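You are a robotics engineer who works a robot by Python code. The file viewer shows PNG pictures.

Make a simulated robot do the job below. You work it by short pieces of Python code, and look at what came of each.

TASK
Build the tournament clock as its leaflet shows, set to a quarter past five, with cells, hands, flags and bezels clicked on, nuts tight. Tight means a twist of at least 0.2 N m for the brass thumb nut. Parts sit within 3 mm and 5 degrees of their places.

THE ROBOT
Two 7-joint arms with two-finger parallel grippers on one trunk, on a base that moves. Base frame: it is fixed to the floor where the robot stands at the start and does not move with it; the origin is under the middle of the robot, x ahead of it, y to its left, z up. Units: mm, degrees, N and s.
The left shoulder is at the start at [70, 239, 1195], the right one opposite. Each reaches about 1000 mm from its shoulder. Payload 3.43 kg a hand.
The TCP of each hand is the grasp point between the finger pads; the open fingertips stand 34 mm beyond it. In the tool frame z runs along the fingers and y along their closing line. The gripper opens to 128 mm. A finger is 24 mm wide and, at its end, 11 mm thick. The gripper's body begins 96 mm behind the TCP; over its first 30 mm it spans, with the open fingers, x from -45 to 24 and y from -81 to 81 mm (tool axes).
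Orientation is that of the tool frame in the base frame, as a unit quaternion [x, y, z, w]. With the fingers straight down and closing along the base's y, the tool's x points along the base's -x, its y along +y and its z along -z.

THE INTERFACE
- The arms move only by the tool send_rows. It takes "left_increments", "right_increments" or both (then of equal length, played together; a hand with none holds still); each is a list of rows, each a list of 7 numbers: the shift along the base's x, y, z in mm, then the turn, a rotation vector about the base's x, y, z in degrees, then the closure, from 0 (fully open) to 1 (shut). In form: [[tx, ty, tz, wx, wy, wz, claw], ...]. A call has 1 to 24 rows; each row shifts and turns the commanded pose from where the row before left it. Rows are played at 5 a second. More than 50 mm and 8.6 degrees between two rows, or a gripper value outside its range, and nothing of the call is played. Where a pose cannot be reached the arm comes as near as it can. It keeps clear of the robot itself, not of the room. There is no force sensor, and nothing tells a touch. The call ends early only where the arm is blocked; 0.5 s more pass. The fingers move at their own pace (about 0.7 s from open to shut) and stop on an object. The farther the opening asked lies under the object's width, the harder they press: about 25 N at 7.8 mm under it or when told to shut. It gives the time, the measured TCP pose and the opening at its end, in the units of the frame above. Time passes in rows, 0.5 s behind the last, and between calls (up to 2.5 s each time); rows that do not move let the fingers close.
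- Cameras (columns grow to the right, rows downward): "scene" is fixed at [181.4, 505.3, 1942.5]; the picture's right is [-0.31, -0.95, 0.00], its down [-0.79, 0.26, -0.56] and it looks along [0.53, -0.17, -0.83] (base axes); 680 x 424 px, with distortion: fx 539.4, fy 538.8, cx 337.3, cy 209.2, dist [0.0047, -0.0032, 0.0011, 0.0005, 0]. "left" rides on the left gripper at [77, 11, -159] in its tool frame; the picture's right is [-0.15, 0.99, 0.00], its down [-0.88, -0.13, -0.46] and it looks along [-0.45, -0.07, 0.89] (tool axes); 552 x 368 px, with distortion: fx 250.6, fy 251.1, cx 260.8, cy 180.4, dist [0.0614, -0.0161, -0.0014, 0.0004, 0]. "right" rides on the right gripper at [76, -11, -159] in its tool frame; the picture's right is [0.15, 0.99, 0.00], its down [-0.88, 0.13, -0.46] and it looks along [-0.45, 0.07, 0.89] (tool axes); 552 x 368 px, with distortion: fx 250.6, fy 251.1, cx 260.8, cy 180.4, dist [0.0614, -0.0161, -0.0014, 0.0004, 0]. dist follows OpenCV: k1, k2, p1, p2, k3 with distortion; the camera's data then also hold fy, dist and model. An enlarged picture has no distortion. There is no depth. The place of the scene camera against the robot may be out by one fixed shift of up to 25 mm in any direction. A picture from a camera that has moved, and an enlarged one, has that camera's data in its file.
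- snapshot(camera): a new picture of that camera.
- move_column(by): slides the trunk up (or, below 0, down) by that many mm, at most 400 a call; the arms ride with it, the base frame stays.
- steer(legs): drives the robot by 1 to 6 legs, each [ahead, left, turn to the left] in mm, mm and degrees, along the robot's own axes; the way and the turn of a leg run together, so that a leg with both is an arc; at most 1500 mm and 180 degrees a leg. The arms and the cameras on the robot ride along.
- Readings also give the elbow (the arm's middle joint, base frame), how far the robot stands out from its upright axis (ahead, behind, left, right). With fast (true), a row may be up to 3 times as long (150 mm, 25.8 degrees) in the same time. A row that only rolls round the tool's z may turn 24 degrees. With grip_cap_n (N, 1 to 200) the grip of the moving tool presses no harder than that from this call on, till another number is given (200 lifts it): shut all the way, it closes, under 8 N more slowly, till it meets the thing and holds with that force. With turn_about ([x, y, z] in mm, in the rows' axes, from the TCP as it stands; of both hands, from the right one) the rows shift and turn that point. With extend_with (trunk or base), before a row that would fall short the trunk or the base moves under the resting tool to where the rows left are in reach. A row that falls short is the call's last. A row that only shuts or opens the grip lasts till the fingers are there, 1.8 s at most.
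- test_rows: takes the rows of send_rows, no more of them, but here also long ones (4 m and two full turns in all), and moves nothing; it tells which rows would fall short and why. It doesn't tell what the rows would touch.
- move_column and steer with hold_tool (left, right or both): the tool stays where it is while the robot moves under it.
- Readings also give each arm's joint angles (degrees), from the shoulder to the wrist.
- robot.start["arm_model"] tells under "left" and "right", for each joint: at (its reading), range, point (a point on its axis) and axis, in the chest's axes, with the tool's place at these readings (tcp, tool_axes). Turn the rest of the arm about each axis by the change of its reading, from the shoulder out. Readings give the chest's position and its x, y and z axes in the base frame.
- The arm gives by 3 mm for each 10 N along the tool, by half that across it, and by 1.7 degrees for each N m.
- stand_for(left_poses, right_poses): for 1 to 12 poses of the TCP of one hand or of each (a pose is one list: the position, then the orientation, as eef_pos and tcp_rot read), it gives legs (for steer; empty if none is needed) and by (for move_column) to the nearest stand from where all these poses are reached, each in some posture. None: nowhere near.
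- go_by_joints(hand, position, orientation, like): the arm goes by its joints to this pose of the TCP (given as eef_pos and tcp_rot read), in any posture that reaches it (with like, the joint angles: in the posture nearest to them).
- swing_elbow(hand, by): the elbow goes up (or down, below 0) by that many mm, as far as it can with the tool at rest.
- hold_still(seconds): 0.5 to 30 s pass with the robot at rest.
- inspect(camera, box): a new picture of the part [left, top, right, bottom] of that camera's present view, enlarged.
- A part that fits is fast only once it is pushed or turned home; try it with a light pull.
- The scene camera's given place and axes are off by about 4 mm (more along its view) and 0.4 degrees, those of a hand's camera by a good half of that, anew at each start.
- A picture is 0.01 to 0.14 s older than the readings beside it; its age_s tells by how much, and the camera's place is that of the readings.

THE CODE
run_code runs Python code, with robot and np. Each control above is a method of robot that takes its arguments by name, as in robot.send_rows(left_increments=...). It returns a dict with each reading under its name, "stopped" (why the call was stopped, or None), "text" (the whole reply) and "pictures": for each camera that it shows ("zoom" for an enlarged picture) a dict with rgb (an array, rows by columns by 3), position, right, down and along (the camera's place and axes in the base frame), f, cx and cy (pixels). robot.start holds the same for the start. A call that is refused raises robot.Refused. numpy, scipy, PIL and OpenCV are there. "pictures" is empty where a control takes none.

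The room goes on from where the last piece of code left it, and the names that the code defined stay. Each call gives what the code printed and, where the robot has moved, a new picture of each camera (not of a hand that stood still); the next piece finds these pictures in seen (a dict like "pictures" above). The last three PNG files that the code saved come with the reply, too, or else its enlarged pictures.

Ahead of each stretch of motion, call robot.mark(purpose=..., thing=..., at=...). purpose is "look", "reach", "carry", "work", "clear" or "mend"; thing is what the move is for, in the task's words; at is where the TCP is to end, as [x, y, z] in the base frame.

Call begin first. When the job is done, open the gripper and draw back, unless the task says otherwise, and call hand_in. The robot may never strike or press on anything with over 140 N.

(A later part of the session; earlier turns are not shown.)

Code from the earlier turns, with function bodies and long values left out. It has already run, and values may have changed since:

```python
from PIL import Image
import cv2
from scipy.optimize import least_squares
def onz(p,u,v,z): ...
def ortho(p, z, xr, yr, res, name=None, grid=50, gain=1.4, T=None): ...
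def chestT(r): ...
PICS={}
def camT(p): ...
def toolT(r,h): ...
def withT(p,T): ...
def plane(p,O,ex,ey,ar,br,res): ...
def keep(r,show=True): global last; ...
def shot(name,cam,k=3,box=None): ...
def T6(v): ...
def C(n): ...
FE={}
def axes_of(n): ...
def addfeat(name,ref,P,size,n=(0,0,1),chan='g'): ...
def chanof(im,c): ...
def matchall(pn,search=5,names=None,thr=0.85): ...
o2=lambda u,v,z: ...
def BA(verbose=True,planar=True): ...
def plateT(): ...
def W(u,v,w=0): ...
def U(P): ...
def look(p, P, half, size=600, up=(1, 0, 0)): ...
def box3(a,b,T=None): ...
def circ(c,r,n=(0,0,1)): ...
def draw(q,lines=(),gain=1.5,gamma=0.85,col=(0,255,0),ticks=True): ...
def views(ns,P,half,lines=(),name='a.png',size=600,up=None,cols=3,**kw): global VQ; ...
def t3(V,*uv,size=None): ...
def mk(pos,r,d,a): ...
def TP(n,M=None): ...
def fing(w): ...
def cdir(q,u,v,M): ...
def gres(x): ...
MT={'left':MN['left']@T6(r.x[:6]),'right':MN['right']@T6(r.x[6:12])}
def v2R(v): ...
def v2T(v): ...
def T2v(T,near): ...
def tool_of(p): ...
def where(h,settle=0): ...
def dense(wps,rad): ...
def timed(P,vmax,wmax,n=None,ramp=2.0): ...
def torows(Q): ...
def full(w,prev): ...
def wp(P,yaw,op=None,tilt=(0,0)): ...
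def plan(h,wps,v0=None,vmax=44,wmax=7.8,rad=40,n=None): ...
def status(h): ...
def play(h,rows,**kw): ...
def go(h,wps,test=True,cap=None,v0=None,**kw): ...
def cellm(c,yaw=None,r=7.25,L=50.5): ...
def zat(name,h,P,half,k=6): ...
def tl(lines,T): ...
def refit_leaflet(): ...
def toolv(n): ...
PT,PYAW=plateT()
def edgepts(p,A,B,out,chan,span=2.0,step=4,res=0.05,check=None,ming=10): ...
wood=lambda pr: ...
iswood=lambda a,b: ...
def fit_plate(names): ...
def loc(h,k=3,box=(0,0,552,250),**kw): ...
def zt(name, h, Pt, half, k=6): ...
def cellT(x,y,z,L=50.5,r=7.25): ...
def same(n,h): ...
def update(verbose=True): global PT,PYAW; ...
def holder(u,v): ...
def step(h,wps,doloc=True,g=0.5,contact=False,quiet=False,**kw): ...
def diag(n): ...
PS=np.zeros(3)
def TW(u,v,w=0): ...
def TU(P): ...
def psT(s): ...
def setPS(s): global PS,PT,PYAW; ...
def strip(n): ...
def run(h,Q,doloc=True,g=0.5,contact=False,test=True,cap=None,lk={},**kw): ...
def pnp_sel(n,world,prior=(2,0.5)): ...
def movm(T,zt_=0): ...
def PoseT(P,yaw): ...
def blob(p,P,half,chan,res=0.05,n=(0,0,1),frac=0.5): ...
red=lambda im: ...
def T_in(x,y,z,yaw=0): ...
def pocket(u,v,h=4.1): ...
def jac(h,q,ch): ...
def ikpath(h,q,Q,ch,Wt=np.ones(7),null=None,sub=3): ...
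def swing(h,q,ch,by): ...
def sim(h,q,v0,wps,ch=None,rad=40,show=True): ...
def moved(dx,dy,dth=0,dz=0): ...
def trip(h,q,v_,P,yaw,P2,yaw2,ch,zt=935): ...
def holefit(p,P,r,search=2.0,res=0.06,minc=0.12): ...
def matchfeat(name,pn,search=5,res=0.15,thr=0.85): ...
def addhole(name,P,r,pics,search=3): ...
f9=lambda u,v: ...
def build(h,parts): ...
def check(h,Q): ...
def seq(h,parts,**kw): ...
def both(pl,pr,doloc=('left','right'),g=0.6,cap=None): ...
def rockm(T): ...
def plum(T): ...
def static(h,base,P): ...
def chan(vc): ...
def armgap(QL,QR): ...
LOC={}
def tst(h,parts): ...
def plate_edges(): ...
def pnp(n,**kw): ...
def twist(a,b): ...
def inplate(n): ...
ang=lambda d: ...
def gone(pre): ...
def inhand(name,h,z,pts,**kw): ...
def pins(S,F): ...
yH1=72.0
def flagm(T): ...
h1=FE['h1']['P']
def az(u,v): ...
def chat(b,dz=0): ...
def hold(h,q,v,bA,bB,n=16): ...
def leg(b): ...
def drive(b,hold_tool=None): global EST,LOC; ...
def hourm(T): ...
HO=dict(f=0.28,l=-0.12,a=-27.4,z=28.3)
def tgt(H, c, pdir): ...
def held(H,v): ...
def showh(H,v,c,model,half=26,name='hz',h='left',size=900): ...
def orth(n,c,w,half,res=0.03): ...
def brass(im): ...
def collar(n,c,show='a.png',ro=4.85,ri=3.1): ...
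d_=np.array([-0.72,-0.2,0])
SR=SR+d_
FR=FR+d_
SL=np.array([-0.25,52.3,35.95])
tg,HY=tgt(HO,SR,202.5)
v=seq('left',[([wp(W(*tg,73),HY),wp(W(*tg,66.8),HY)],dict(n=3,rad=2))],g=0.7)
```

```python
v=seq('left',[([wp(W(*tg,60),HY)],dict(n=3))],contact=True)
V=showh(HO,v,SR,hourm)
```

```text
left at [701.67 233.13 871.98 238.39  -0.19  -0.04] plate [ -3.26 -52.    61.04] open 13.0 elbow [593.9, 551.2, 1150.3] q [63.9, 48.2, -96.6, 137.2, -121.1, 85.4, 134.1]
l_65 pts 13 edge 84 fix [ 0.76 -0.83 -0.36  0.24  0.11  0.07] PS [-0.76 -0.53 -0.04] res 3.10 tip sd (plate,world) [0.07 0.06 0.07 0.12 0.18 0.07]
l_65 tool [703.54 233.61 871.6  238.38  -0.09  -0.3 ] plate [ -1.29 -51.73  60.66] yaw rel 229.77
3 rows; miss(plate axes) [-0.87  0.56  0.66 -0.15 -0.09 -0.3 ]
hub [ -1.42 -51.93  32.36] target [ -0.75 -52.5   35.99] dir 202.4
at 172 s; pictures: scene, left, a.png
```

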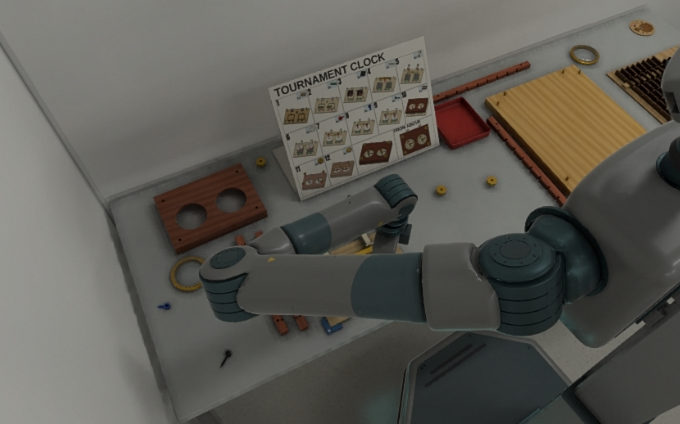

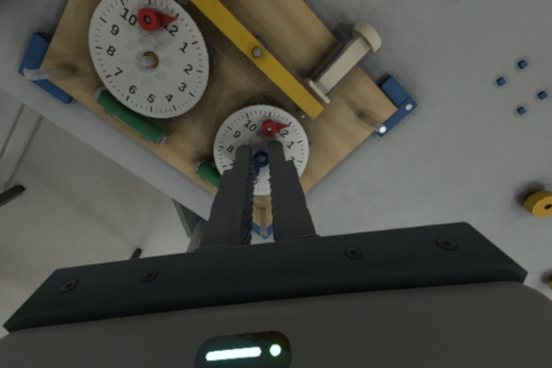

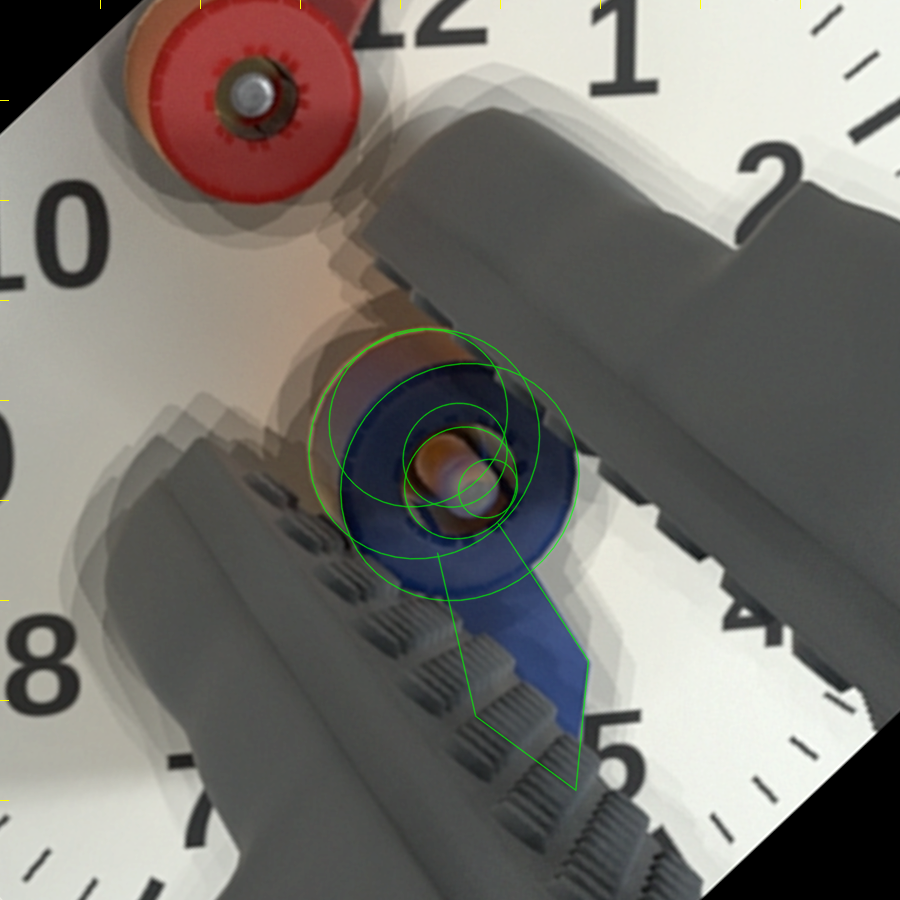

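```python
robot.mark(purpose='work',thing='hour hand',at=list(W(*tg,57.2)))
tg=tg+[0.6,-0.4]
v=seq('left',[([wp(W(*tg,54.0),HY)],dict(n=3))],contact=True)
print('hub',U(held(HO,v)[:3,3]));PS_keep=PS.copy()
zt('fz2','left',[0,0,32],30);z1=last['left_eef_pos'][2]
if U(v[:3])[2]<57.9:
    v=seq('left',[([wp(W(*tg,59.4),HY)],dict(n=2))],contact=True);setPS(PS_keep)
    print('hub',U(held(HO,v)[:3,3]),'rose',last['left_eef_pos'][2]-z1)
    zt('fz3','left',[0,0,32],30)
a=withT(PICS['fz2'],MT['left']);b=withT(PICS['fz3'],MT['left'])
V=views([a,b],[0,0,32],32,(),size=750,up=np.array([-1,0,0.]))
```

```text
left at [702.25 233.8  868.52 238.39  -0.31   0.08] plate [ -2.54 -51.35  57.58] open 13.0 elbow [591.7, 553.9, 1149.2] q [63.5, 48.2, -96.6, 136.8, -121.5, 85.1, 133.7]
l_66 pts 13 edge 81 fix [ 0.9  -0.34 -0.01  0.31  0.15  0.06] PS [-0.82 -0.58 -0.02] res 2.60 tip sd (plate,world) [0.06 0.05 0.06 0.12 0.17 0.06]
l_66 tool [704.03 233.81 867.95 238.4   -0.18  -0.24] plate [ -0.73 -51.55  57.01] yaw rel 229.78
3 rows; miss(plate axes) [-0.9   1.16  3.01 -0.14 -0.18 -0.24]
hub [ -0.9  -51.8   28.71]
left at [702.9  232.5  870.8  238.42  -0.3   -0.04] plate [ -2.04 -52.68  59.86] open 13.0 elbow [588.8, 553.2, 1148.9] q [63.6, 48.2, -96.4, 137.2, -121.3, 85.5, 134.0]
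l_67 pts 9 edge 83 fix [-1.    0.5  -0.47  0.46  0.17  0.07] PS [-0.82 -0.5   0.04] res 1.07 tip sd (plate,world) [0.07 0.06 0.06 0.12 0.18 0.06]
l_67 tool [703.23 233.61 870.83 238.43  -0.07  -0.48] plate [ -1.61 -51.71  59.89] yaw rel 229.74
2 rows; miss(plate axes) [-1.67  1.14  0.49 -0.1  -0.07 -0.48]
hub [ -1.59 -51.84  31.58] rose 2.1000000000000227
at 174 s; pictures: scene, a.png
```

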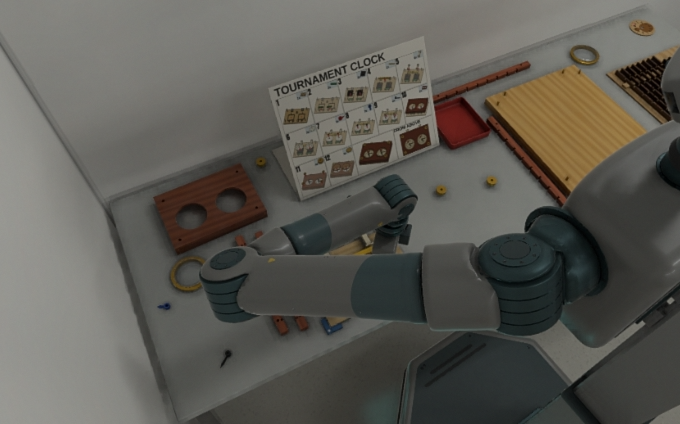

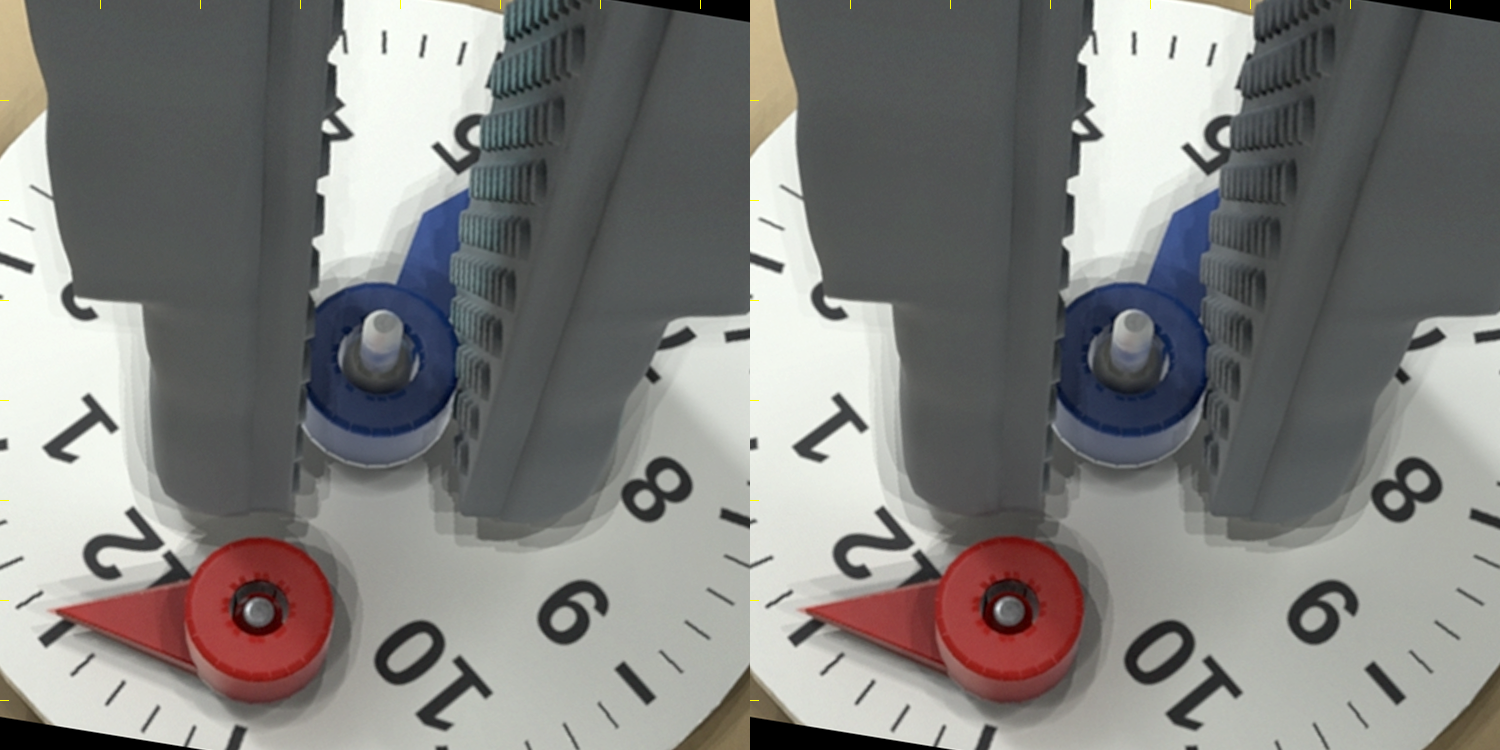

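```python
robot.mark(purpose='clear',thing='hour hand',at=list(W(*tg,57.2)))
tg=tg+[0.9,-0.5]
seq('left',[([wp(W(*tg,56.8),HY)],dict(n=1)),('grip',19)],doloc=False,contact=True)
robot.mark(purpose='reach',thing='hour hand',at=[*h1[:2],837.4])
parts=[([wp(W(*tg,85),HY),wp(W(tg[0]+8,tg[1]+20,112),HY-8,22),wp([h1[0]-8,h1[1]-70,920],88,25),wp([*h1[:2],885],80,25),wp([*h1[:2],855],80,25)],dict(rad=30))]
v=seq('left',parts,g=0.55)
if v is not None:
    zat('h1h','left',h1,36);same('h1h','left')
    V=views(['h1h'],h1,36,hourm(PoseT(h1,yH1)),size=800)
```

```text
left at [701.83 232.02 867.56 238.31  -0.19   0.05] plate [ -3.16 -52.99  56.62] open 18.9 elbow [591.5, 550.2, 1143.5] q [63.5, 48.0, -96.4, 136.8, -121.3, 85.4, 133.8]
2 rows; miss(plate axes) [-4.19  0.27 -0.18 -0.23 -0.19  0.05]
left predicted q [  74.   67. -100.   66.  -86.   65. -117.] elbow [ 481.  608. 1231.] wall min 54 tightest j4 5
left at [770.01 731.3  853.87  79.81   0.35   0.22] plate [139.11 430.42  42.93] open 23.4 elbow [482.8, 608.1, 1227.4] q [74.0, 67.2, -99.4, 66.5, -86.2, 65.4, -116.6]
l_68 pts 2 edge 0 fix [ 0.24 -0.38  0.08  0.02  0.02 -0.11] PS [-0.82 -0.58 -0.02] res 0.44 tip sd (plate,world) [1.17 0.48 0.21 0.09 0.1  0.21]
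l_68 tool [769.62 731.05 853.6   79.91   0.32   0.2 ] plate [138.69 430.23  42.66] yaw rel 71.29
24 rows; miss(plate axes) [ 0.52  2.73 -1.4  -0.09  0.32  0.2 ]
at 181 s; pictures: scene, left, a.png
```

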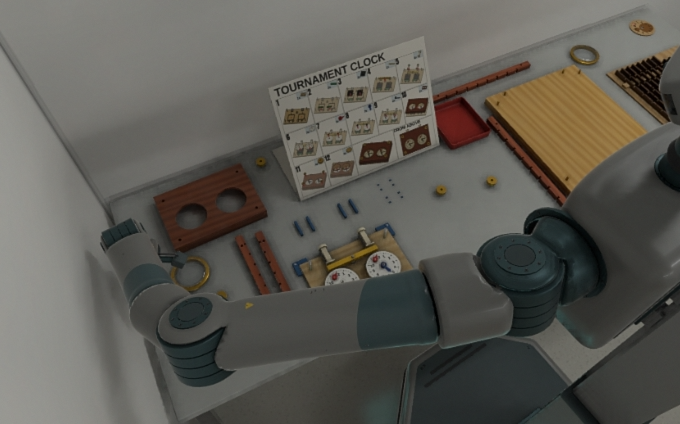

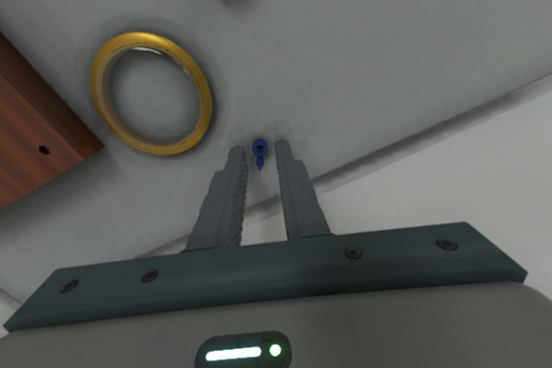

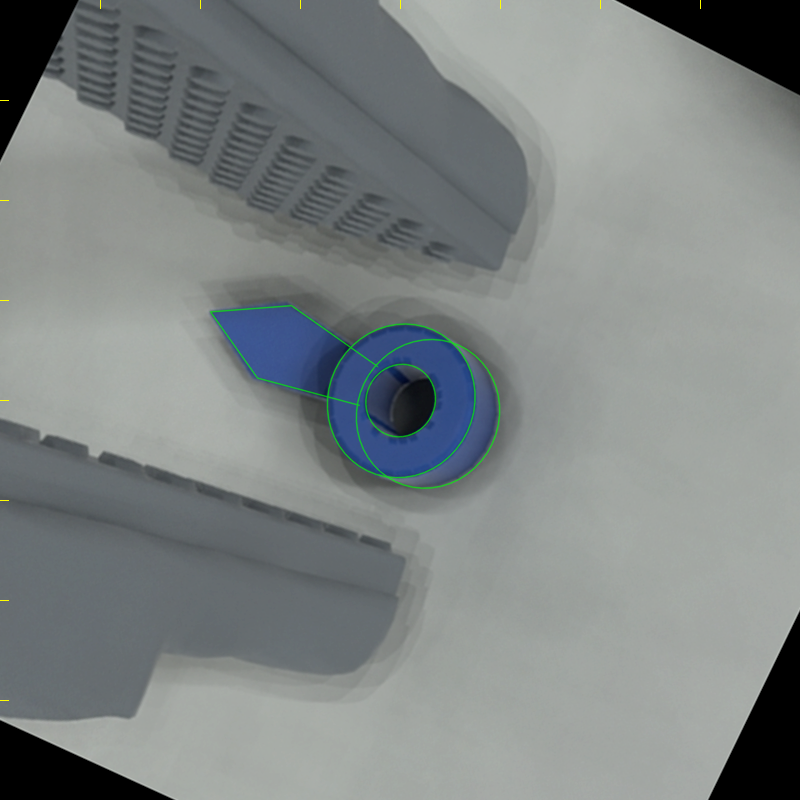

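```python
zat('B1b','left',[840,670,810],60);same('B1b','left')
v=seq('left',[([wp([*h1[:2],837.4],80,25)],dict(n=3))],g=0.6)
print(v[:3]-h1)
zat('B1c','left',[840,670,810],60);same('B1c','left')
V=views(['B1a','B1b','B1c'],[840,670,810],60,(),size=650)
```

```text
left at [768.93 729.36 839.39  79.94   0.16  -0.14] plate [137.75 428.66  28.45] open 23.4 elbow [486.2, 606.9, 1222.1] q [72.3, 66.5, -99.3, 65.4, -85.6, 63.5, -117.1]
l_69 pts 2 edge 0 fix [-1.37 -0.13  0.79  0.   -0.01  0.  ] PS [-0.82 -0.58 -0.02] res 0.49 tip sd (plate,world) [1.17 0.48 0.21 0.1  0.1  0.21]
l_69 tool [770.34 729.14 838.63  79.94   0.16  -0.15] plate [139.11 428.23  27.69] yaw rel 71.31
3 rows; miss(plate axes) [ 0.94  0.72  1.23 -0.06  0.16 -0.15]
[ 0.82  0.86 29.97]
at 182 s; pictures: scene, left, a.png
```

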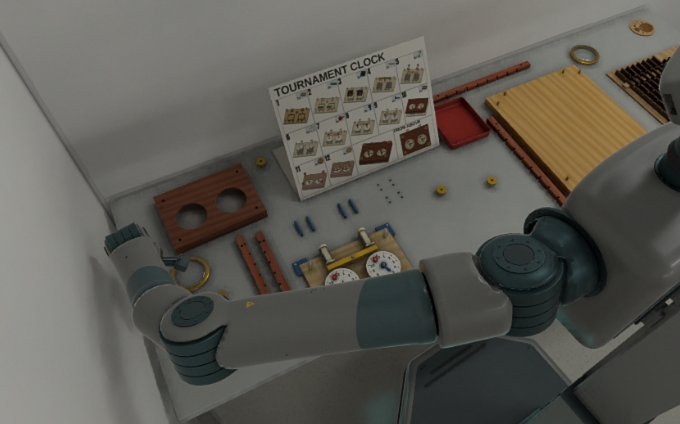

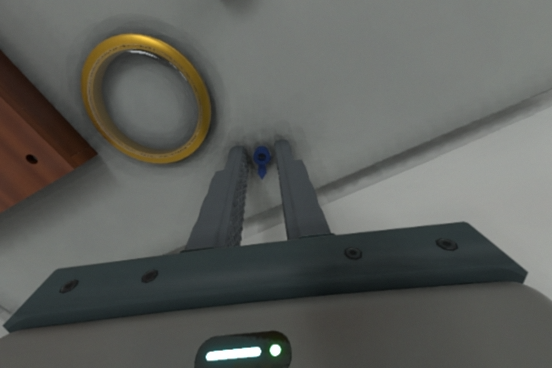

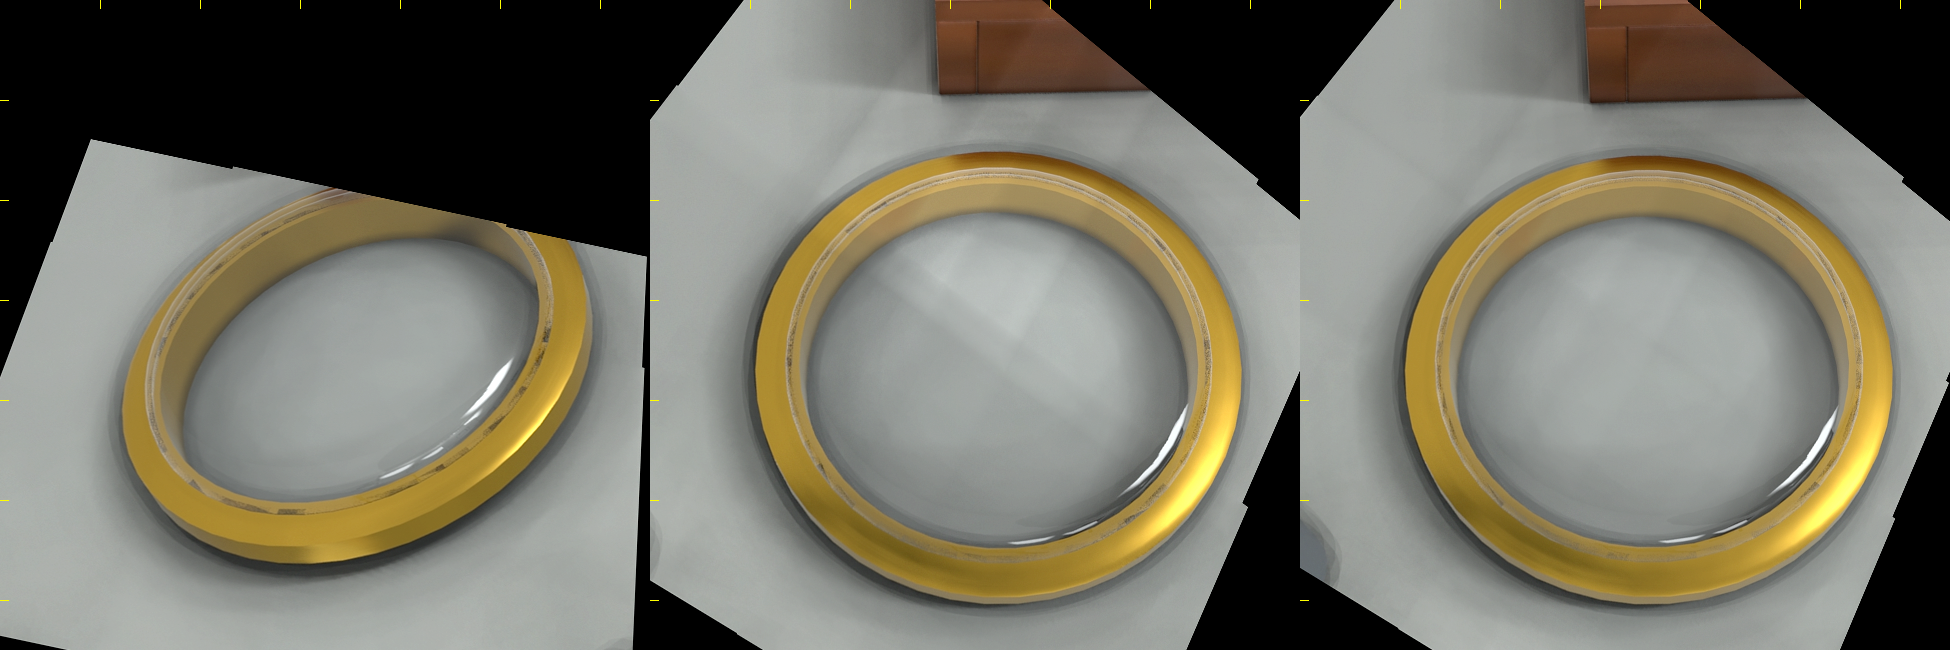

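```python
v=seq('left',[([wp([*h1[:2],837.0],80,25)],dict(n=1))],g=0.6);print(v[:3]-h1)
gz=v[2]-h1[2];ya=yH1-v[3]
if 27.3<gz<29.3:
    gone('h1')
    seq('left',[('grip',0)],doloc=False,cap=25)
    p=zt('h1g','left',[0,0,30],26)
    hc=inhand('h1g','left',gz,[((0,0),3.3)])
    HO=dict(f=hc[0][0],l=hc[0][1],a=ya,z=gz) if hc[0] is not None else dict(f=0,l=0,a=ya,z=gz);print(HO)
    V=views([p],[0,0,gz+2],26,hourm(T_in(-HO['f'],HO['l'],gz,ya)),size=900,up=np.array([-1,0,0.]))
```

```text
left at [767.44 727.86 838.51  79.99   0.16  -0.2 ] plate [136.05 427.41  27.57] open 23.4 elbow [486.2, 606.9, 1222.1] q [72.1, 66.6, -99.3, 65.7, -85.7, 63.3, -116.9]
l_70 pts 2 edge 0 fix [-1.92  0.33  1.25 -0.01 -0.01  0.03] PS [-0.82 -0.58 -0.02] res 0.73 tip sd (plate,world) [1.16 0.48 0.21 0.1  0.1  0.21]
l_70 tool [769.59 728.1  837.58  79.96   0.17  -0.21] plate [138.21 427.32  26.64] yaw rel 71.33
1 rows; miss(plate axes) [ 0.04 -0.19  0.58 -0.04  0.17 -0.21]
[ 0.07 -0.18 28.92]
left at [767.24 727.95 838.13  79.95  -0.31  -0.04] plate [135.87 427.53  27.19] open 12.4 elbow [485.9, 608.4, 1220.7] q [72.0, 66.5, -99.2, 65.3, -85.2, 63.7, -117.4]
1 rows; miss(plate axes) [-2.33  0.13  0.78 -0.03 -0.41  0.09]
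in hand (fwd,left) (array([ 0.71, -0.1 ,  0.  ]), np.float64(3.335086189615491), np.float64(0.07942993704104917))
{'f': np.float64(0.7124998647475828), 'l': np.float64(-0.10490365299441498), 'a': np.float64(-7.958173571739053), 'z': np.float64(28.915451640385186)}
at 183 s; pictures: scene, left, a.png
```

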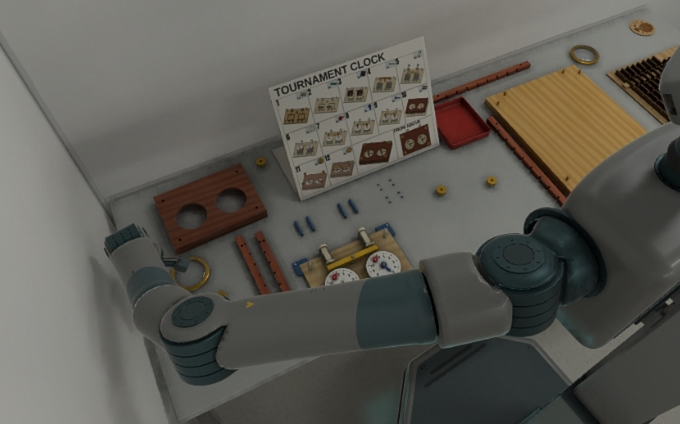

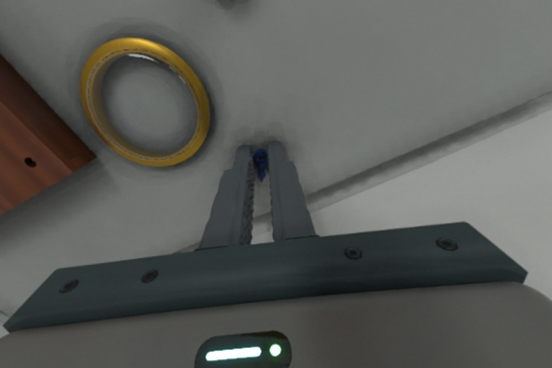

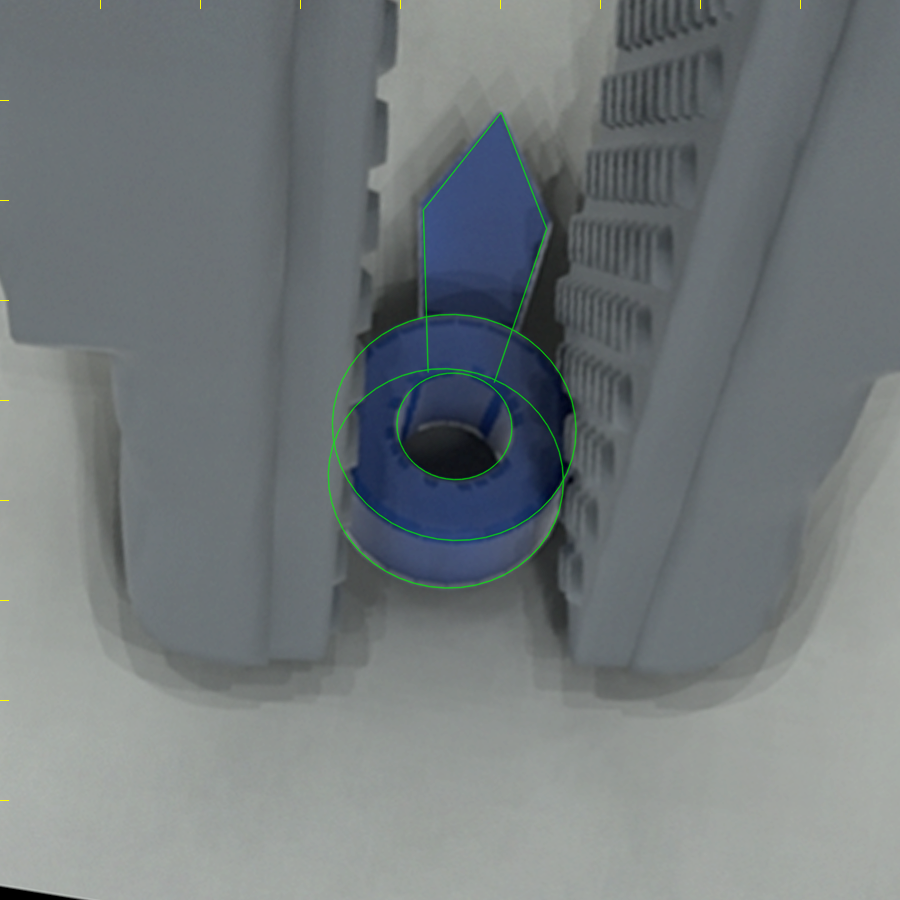

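```python
HO.update(f=0.55,z=28.6)
tg,HY=tgt(HO,SL,202.5);print(tg,HY)
robot.mark(purpose='carry',thing='hour hand',at=list(W(*tg,57.4)))
parts=[([wp([*h1[:2],870],80),wp([h1[0]-8,h1[1]-60,922],86),wp(W(5,80,112),HY-6),wp(W(*tg,92),HY),wp(W(*tg,76),HY)],dict(rad=28))]
v=seq('left',parts,g=0.55)
V=showh(HO,v,SL,hourm);diag(LOC['left'][0]);collar('hz',SL,'b.png')
```

```text
[ 0.28 52.49] 219.08214943544988
left predicted q [  70.   64.  -99.  136. -116.   78.   99.] elbow [ 497.  603. 1210.] wall min 51 tightest j4 7
left at [686.97 333.64 888.12 218.81  -0.05  -0.11] plate [-2.62 49.71 77.17] open 12.4 elbow [500.4, 606.0, 1212.7] q [70.9, 64.1, -100.7, 136.2, -116.7, 77.3, 99.1]
l_71 pts 16 edge 110 fix [ 0.36 -3.03 -1.3   0.   -0.09  0.04] PS [-0.87 -0.62 -0.04] res 2.18 tip sd (plate,world) [0.07 0.06 0.08 0.08 0.09 0.08]
l_71 tool [689.86 335.23 887.89 218.73   0.01  -0.08] plate [ 0.51 50.9  76.95] yaw rel 210.13
22 rows; miss(plate axes) [ 0.2  -1.64  0.95 -0.35  0.01 -0.08]
hub [ 0.02 50.71 48.35] target [-0.25 52.3  35.95] dir 202.2
jFR [-0.02  0.14]; jNL [-0.14 -0.07]; rA0 [0.08 0.02]; rB0 [ 0.02 -0.04]; pL8 [ 0.85 -0.03]; pL9 [ 0.85 -0.18]; pL10 [ 0.86 -0.25]; pR1 [-0.36  0.09]; pR2 [-0.23 -0.01]; pR3 [-0.24 -0.09]; pR4 [-0.34 -0.22]; pR6 [-0.46 -0.35]; pR7 [-0.58 -0.28]; pR8 [-0.68 -0.23]; pR9 [-0.68 -0.11]; pR10 [-0.63 -0.01]; 
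near 24 -0.16 -0.04 0.21; far 41 0.63 0.11 -0.07; left 40 -0.05 -0.01 0.09; right 33 0.04 -0.03 -0.05; 
hz collar [ 1.33 52.87] r 4.86 pipe [ 0.17 52.31] 60
at 189 s; pictures: scene, left, a.png, b.png
```

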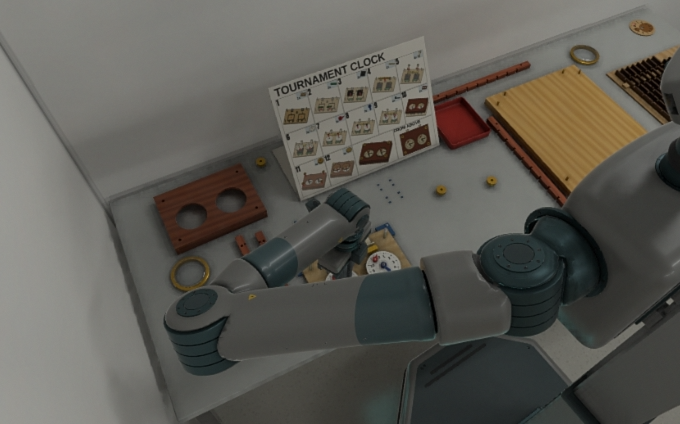

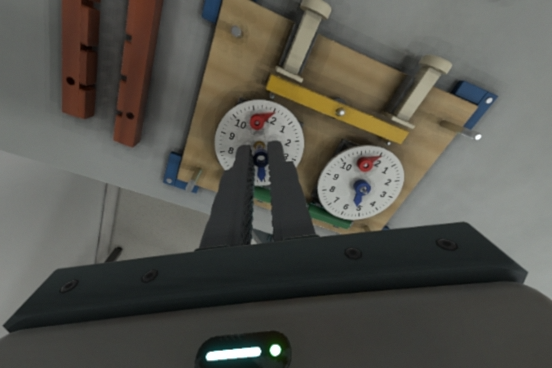

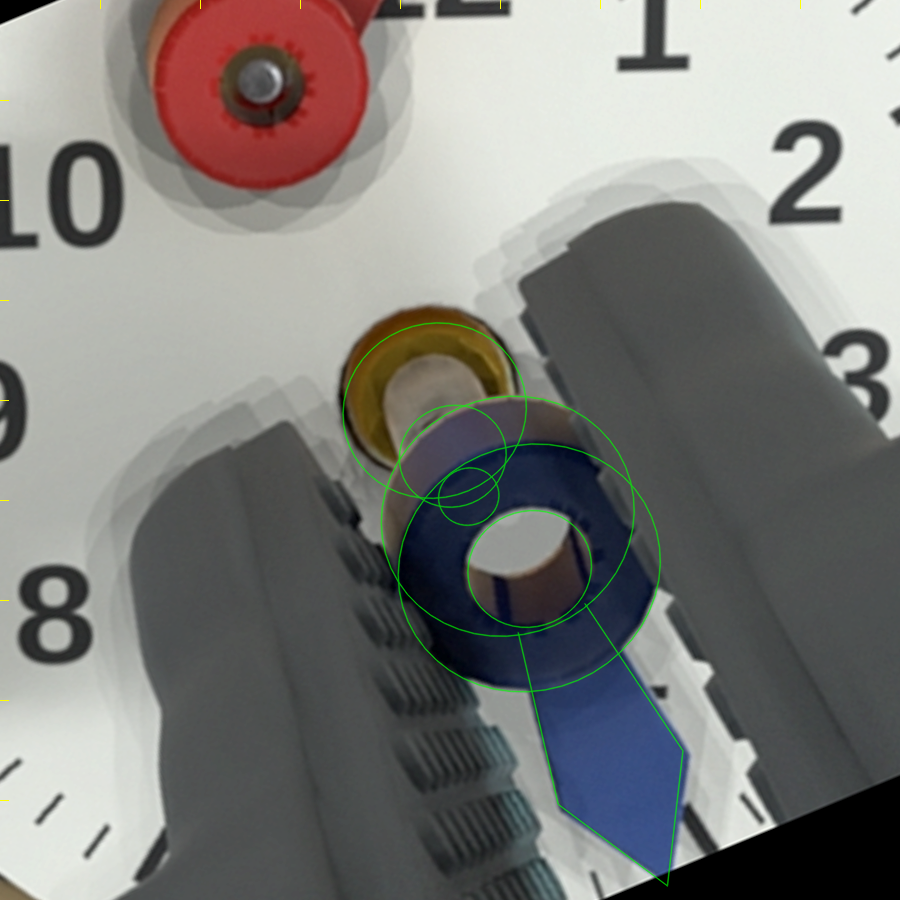

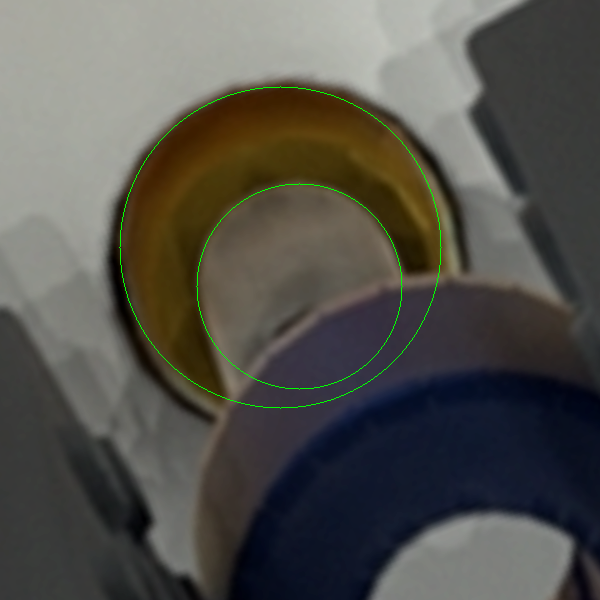

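```python
def refit_dials(n,which=('pL','pR')):
    sv={k:FE.pop(k) for k in list(FE) if k[:2] in ('pL','pR')}
    try: v=pnp(n)
    finally: FE.update(sv);setPS(PS)
    for pre in which:
        ks=[k for k in sv if k[:2]==pre];ob={}
        for k in ks:
            if n in FE[k]['obs']: ob[k]=U(onz(C(n),*FE[k]['obs'][n],FE[k]['P'][2]))[:2]
        if len(ob)<3: print(pre,'few',len(ob));continue
        A=np.array([FE[k]['pl'][:2] for k in ob]);B=np.array(list(ob.values()));c0=np.array([0,52.3 if pre=='pL' else -52.3])
        def f(x,A): a=np.radians(x[2]);return (A-c0)@np.array([[np.cos(a),np.sin(a)],[-np.sin(a),np.cos(a)]])+c0+x[:2]
        r=least_squares(lambda x:np.r_[(f(x,A)-B).ravel()/0.06,x[2]/0.7],[0,0,0],loss='soft_l1')
        for k in ks: FE[k]['pl']=np.r_[f(r.x,FE[k]['pl'][None,:2])[0],FE[k]['pl'][2]]
        cen=(FE[pre+'3']['pl']+FE[pre+'9']['pl'])/2;d=FE[pre+'9']['pl']-FE[pre+'3']['pl']
        print(pre,len(ob),'shift',r.x,'rms %.2f'%np.sqrt(np.mean((f(r.x,A)-B)**2)),'centre',cen[:2],'rot %.2f'%(np.degrees(np.arctan2(d[1],d[0]))-90))
    setPS(PS);v=pnp(n);LOC[PICS[n]['cam']]=(n,v,last['time']);return v
v0=LOC['left'][1].copy();v=refit_dials(LOC['left'][0]);same('hz','left');print(v-v0)
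print('hub',U(held(HO,v)[:3,3]));collar('hz',SL,None)
zat('cR','left',W(0,-52,30),20);same('cR','left');V=views(['cR'],W(-1,-52,30),20,hourm(PoseT(W(*SR[:2],28.8),PYAW+202.5))+circ(W(*SR),1.2),size=700)
```

```text
l_71 pts 4 edge 110 fix [ 0.08 -2.73 -1.22  0.07 -0.05  0.06] PS [-0.77 -0.6   0.06] res 0.49 tip sd (plate,world) [0.07 0.06 0.07 0.08 0.09 0.07]
pL 3 shift [ 0.61 -0.11 -0.53] rms 0.02 centre [ 0.63 52.35] rot -0.53
pR 9 shift [-0.71 -0.05  0.35] rms 0.02 centre [ -1.46 -52.56] rot 0.35
l_71 pts 16 edge 110 fix [ 0.09 -2.74 -1.22  0.07 -0.05  0.06] PS [-0.77 -0.6   0.06] res 0.46 tip sd (plate,world) [0.04 0.04 0.05 0.07 0.07 0.05]
[-0.15  0.06 -0.04  0.01 -0.01 -0.08]
hub [-0.1  50.76 48.31]
hz collar [ 1.28 52.92] r 4.86 pipe [ 0.11 52.36] 60
at 189 s; pictures: a.png
```

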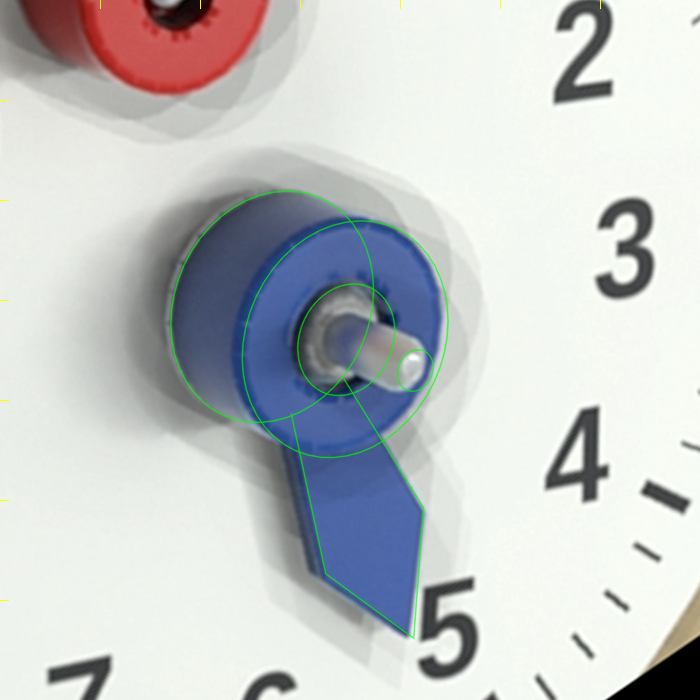

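```python
SL=np.array([0.2,52.38,35.95]);SR=np.array([-0.68,-52.2,36.]);HO['a']=-7.6
tg,HY=tgt(HO,SL,202.5)
v=seq('left',[([wp(W(*tg,74.5),HY),wp(W(*tg,67),HY)],dict(n=3,rad=1.5))],g=0.7)
V=showh(HO,v,SL,hourm)
```

```text
left at [685.54 335.65 879.92 218.85   0.05  -0.05] plate [-3.71 51.95 68.98] open 12.4 elbow [499.7, 601.7, 1206.8] q [69.8, 64.0, -101.0, 135.4, -117.9, 76.6, 98.9]
l_72 pts 15 edge 105 fix [ 0.81 -3.7  -0.21  0.02  0.    0.1 ] PS [-0.76 -0.59  0.06] res 0.55 tip sd (plate,world) [0.04 0.03 0.05 0.06 0.07 0.05]
l_72 tool [688.93 336.67 878.39 218.76   0.02  -0.1 ] plate [-0.21 52.43 67.45] yaw rel 210.05
3 rows; miss(plate axes) [-0.94 -0.13  0.45 -0.05  0.02 -0.1 ]
hub [-0.69 52.25 38.85] target [ 0.2  52.38 35.95] dir 202.4
at 190 s; pictures: scene, left, a.png
```

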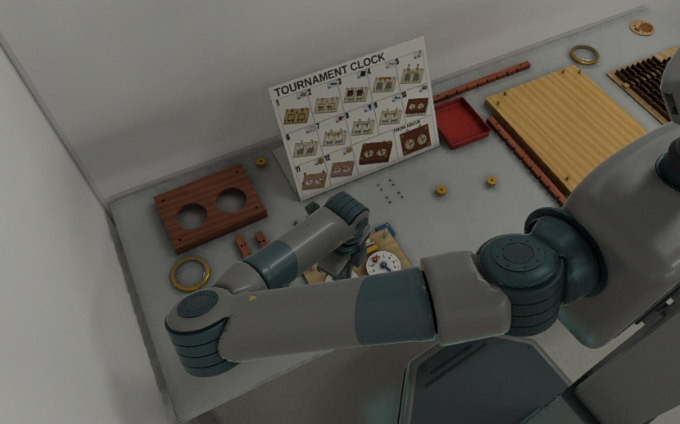

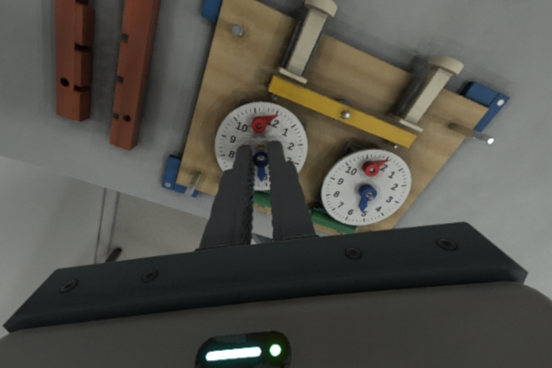

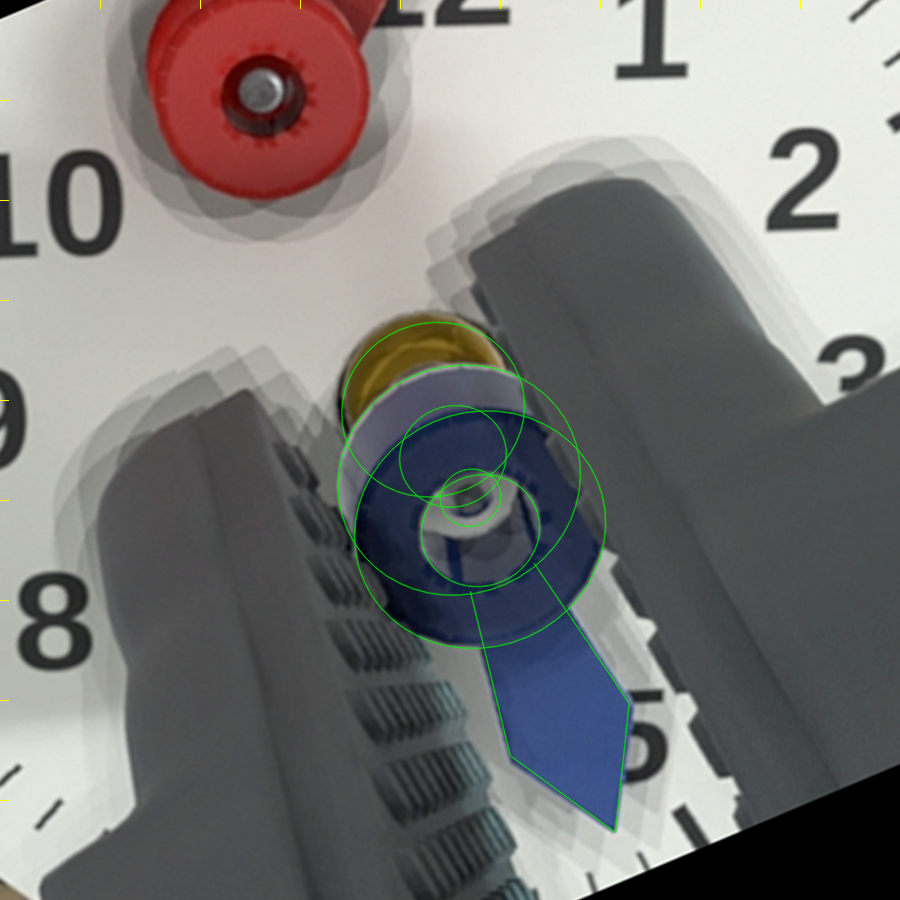

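```python
v=seq('left',[([wp(W(tg[0]+0.15,tg[1],66.3),HY)],dict(n=1)),([wp(W(tg[0]+0.15,tg[1],60.3),HY)],dict(n=3))],contact=True)
V=showh(HO,v,SL,hourm)
```

```text
left at [687.16 335.58 871.67 218.76   0.09  -0.16] plate [-2.13 51.62 60.73] open 12.4 elbow [499.1, 602.9, 1201.8] q [69.0, 63.7, -101.2, 134.7, -118.8, 75.9, 98.7]
l_73 pts 15 edge 100 fix [-0.16 -2.93 -1.11 -0.02  0.05  0.07] PS [-0.76 -0.61  0.06] res 0.47 tip sd (plate,world) [0.04 0.03 0.05 0.06 0.07 0.05]
l_73 tool [689.79 337.12 871.36 218.73   0.02  -0.17] plate [ 0.7  52.75 60.42] yaw rel 210.02
4 rows; miss(plate axes) [-0.17  0.17  0.12 -0.09  0.02 -0.17]
hub [ 0.26 52.56 31.82] target [ 0.2  52.38 35.95] dir 202.4
at 191 s; pictures: scene, left, a.png
```

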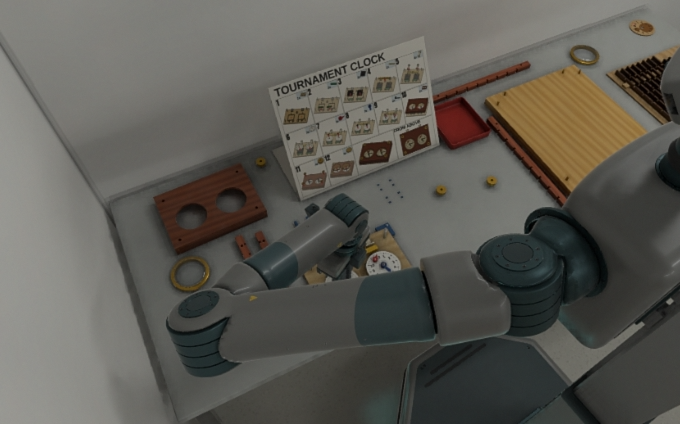

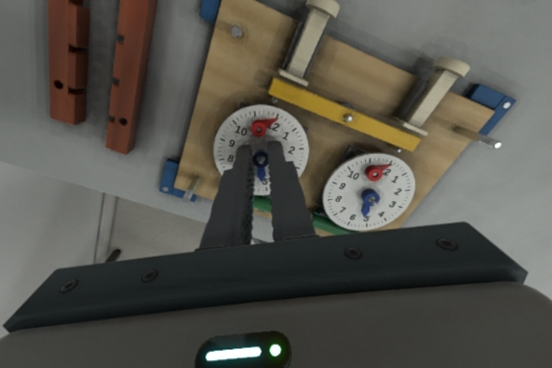

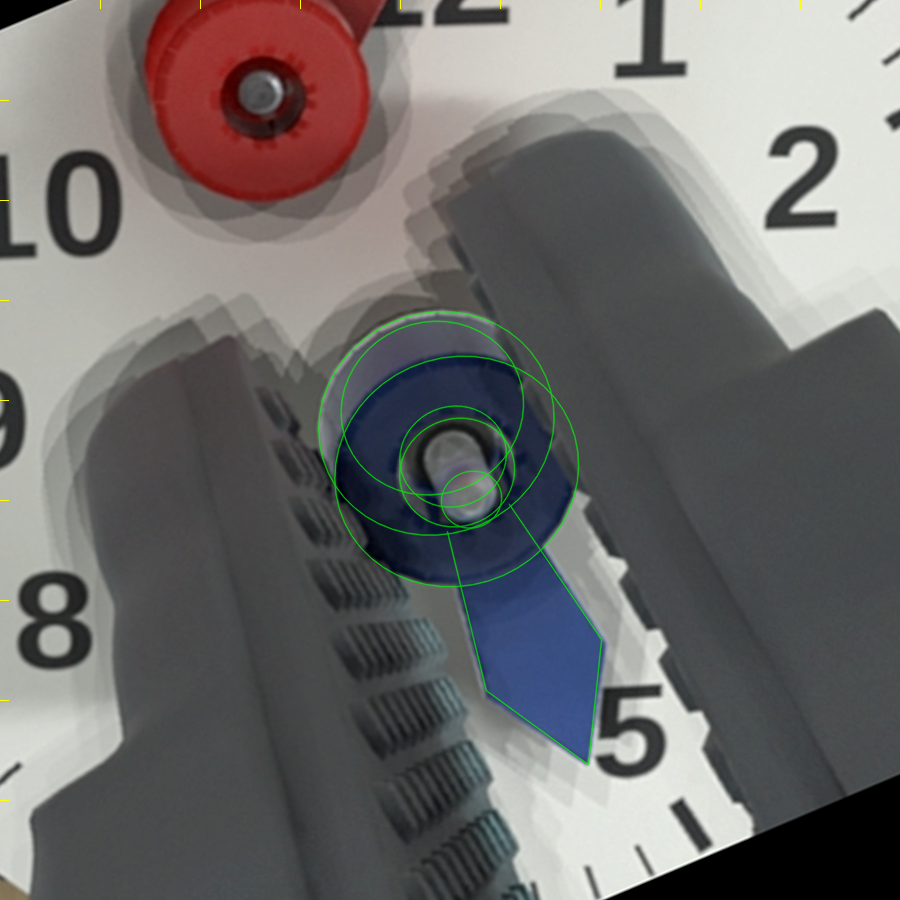

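```python
def presspull(h,H,tg,Y,seat,thing,half=30):
    robot.mark(purpose='work',thing=thing,at=list(W(*tg,seat)))
    v=seq(h,[([wp(W(*tg,seat-3.3),Y)],dict(n=3))],contact=True)
    print('hub',U(held(H,v)[:3,3]));PS_keep=PS.copy()
    zt('fz2',h,[0,0,32],half);z1=last[h+'_eef_pos'][2];ims=['fz2']
    if U(v[:3])[2]<seat+0.7:
        v=seq(h,[([wp(W(*tg,seat+2.1),Y)],dict(n=2))],contact=True);setPS(PS_keep)
        print('hub',U(held(H,v)[:3,3]),'rose',last[h+'_eef_pos'][2]-z1)
        zt('fz3',h,[0,0,32],half);ims.append('fz3')
    views([withT(PICS[n],MT[h]) for n in ims],[0,0,32],half+2,(),size=750,up=np.array([-1,0,0.]));return v
tg=tg+[0.15,0]
v=presspull('left',HO,tg,HY,57.4,'hour hand')
```

```text
left at [685.99 336.04 868.32 218.74   0.04  -0.32] plate [-3.22 52.27 57.38] open 12.4 elbow [498.4, 600.6, 1201.3] q [68.4, 63.6, -101.3, 134.4, -119.4, 75.7, 98.7]
l_74 pts 15 edge 98 fix [ 1.12 -3.25 -0.91 -0.06 -0.05 -0.03] PS [-0.79 -0.6   0.08] res 0.62 tip sd (plate,world) [0.05 0.04 0.06 0.06 0.07 0.06]
l_74 tool [689.19 336.81 867.73 218.74   0.06  -0.24] plate [ 0.11 52.53 56.79] yaw rel 210.02
3 rows; miss(plate axes) [-0.82 -0.03  2.69 -0.07  0.06 -0.24]
hub [-0.3  52.36 28.19]
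left at [686.53 336.13 869.29 218.73   0.13  -0.12] plate [-2.63 52.27 58.35] open 12.3 elbow [498.4, 600.6, 1201.3] q [68.5, 63.6, -101.1, 134.6, -119.1, 75.9, 98.8]
l_75 pts 15 edge 98 fix [ 0.66 -2.6  -0.83 -0.05  0.12  0.05] PS [-0.79 -0.62  0.07] res 1.42 tip sd (plate,world) [0.05 0.04 0.06 0.07 0.07 0.06]
l_75 tool [689.25 336.52 868.91 218.74   0.    -0.13] plate [ 0.11 52.26 57.97] yaw rel 210.02
2 rows; miss(plate axes) [-0.76 -0.32 -1.53 -0.07  0.   -0.13]
hub [-0.34 52.05 29.37] rose 0.7000000000000455
at 192 s; pictures: scene, a.png
```

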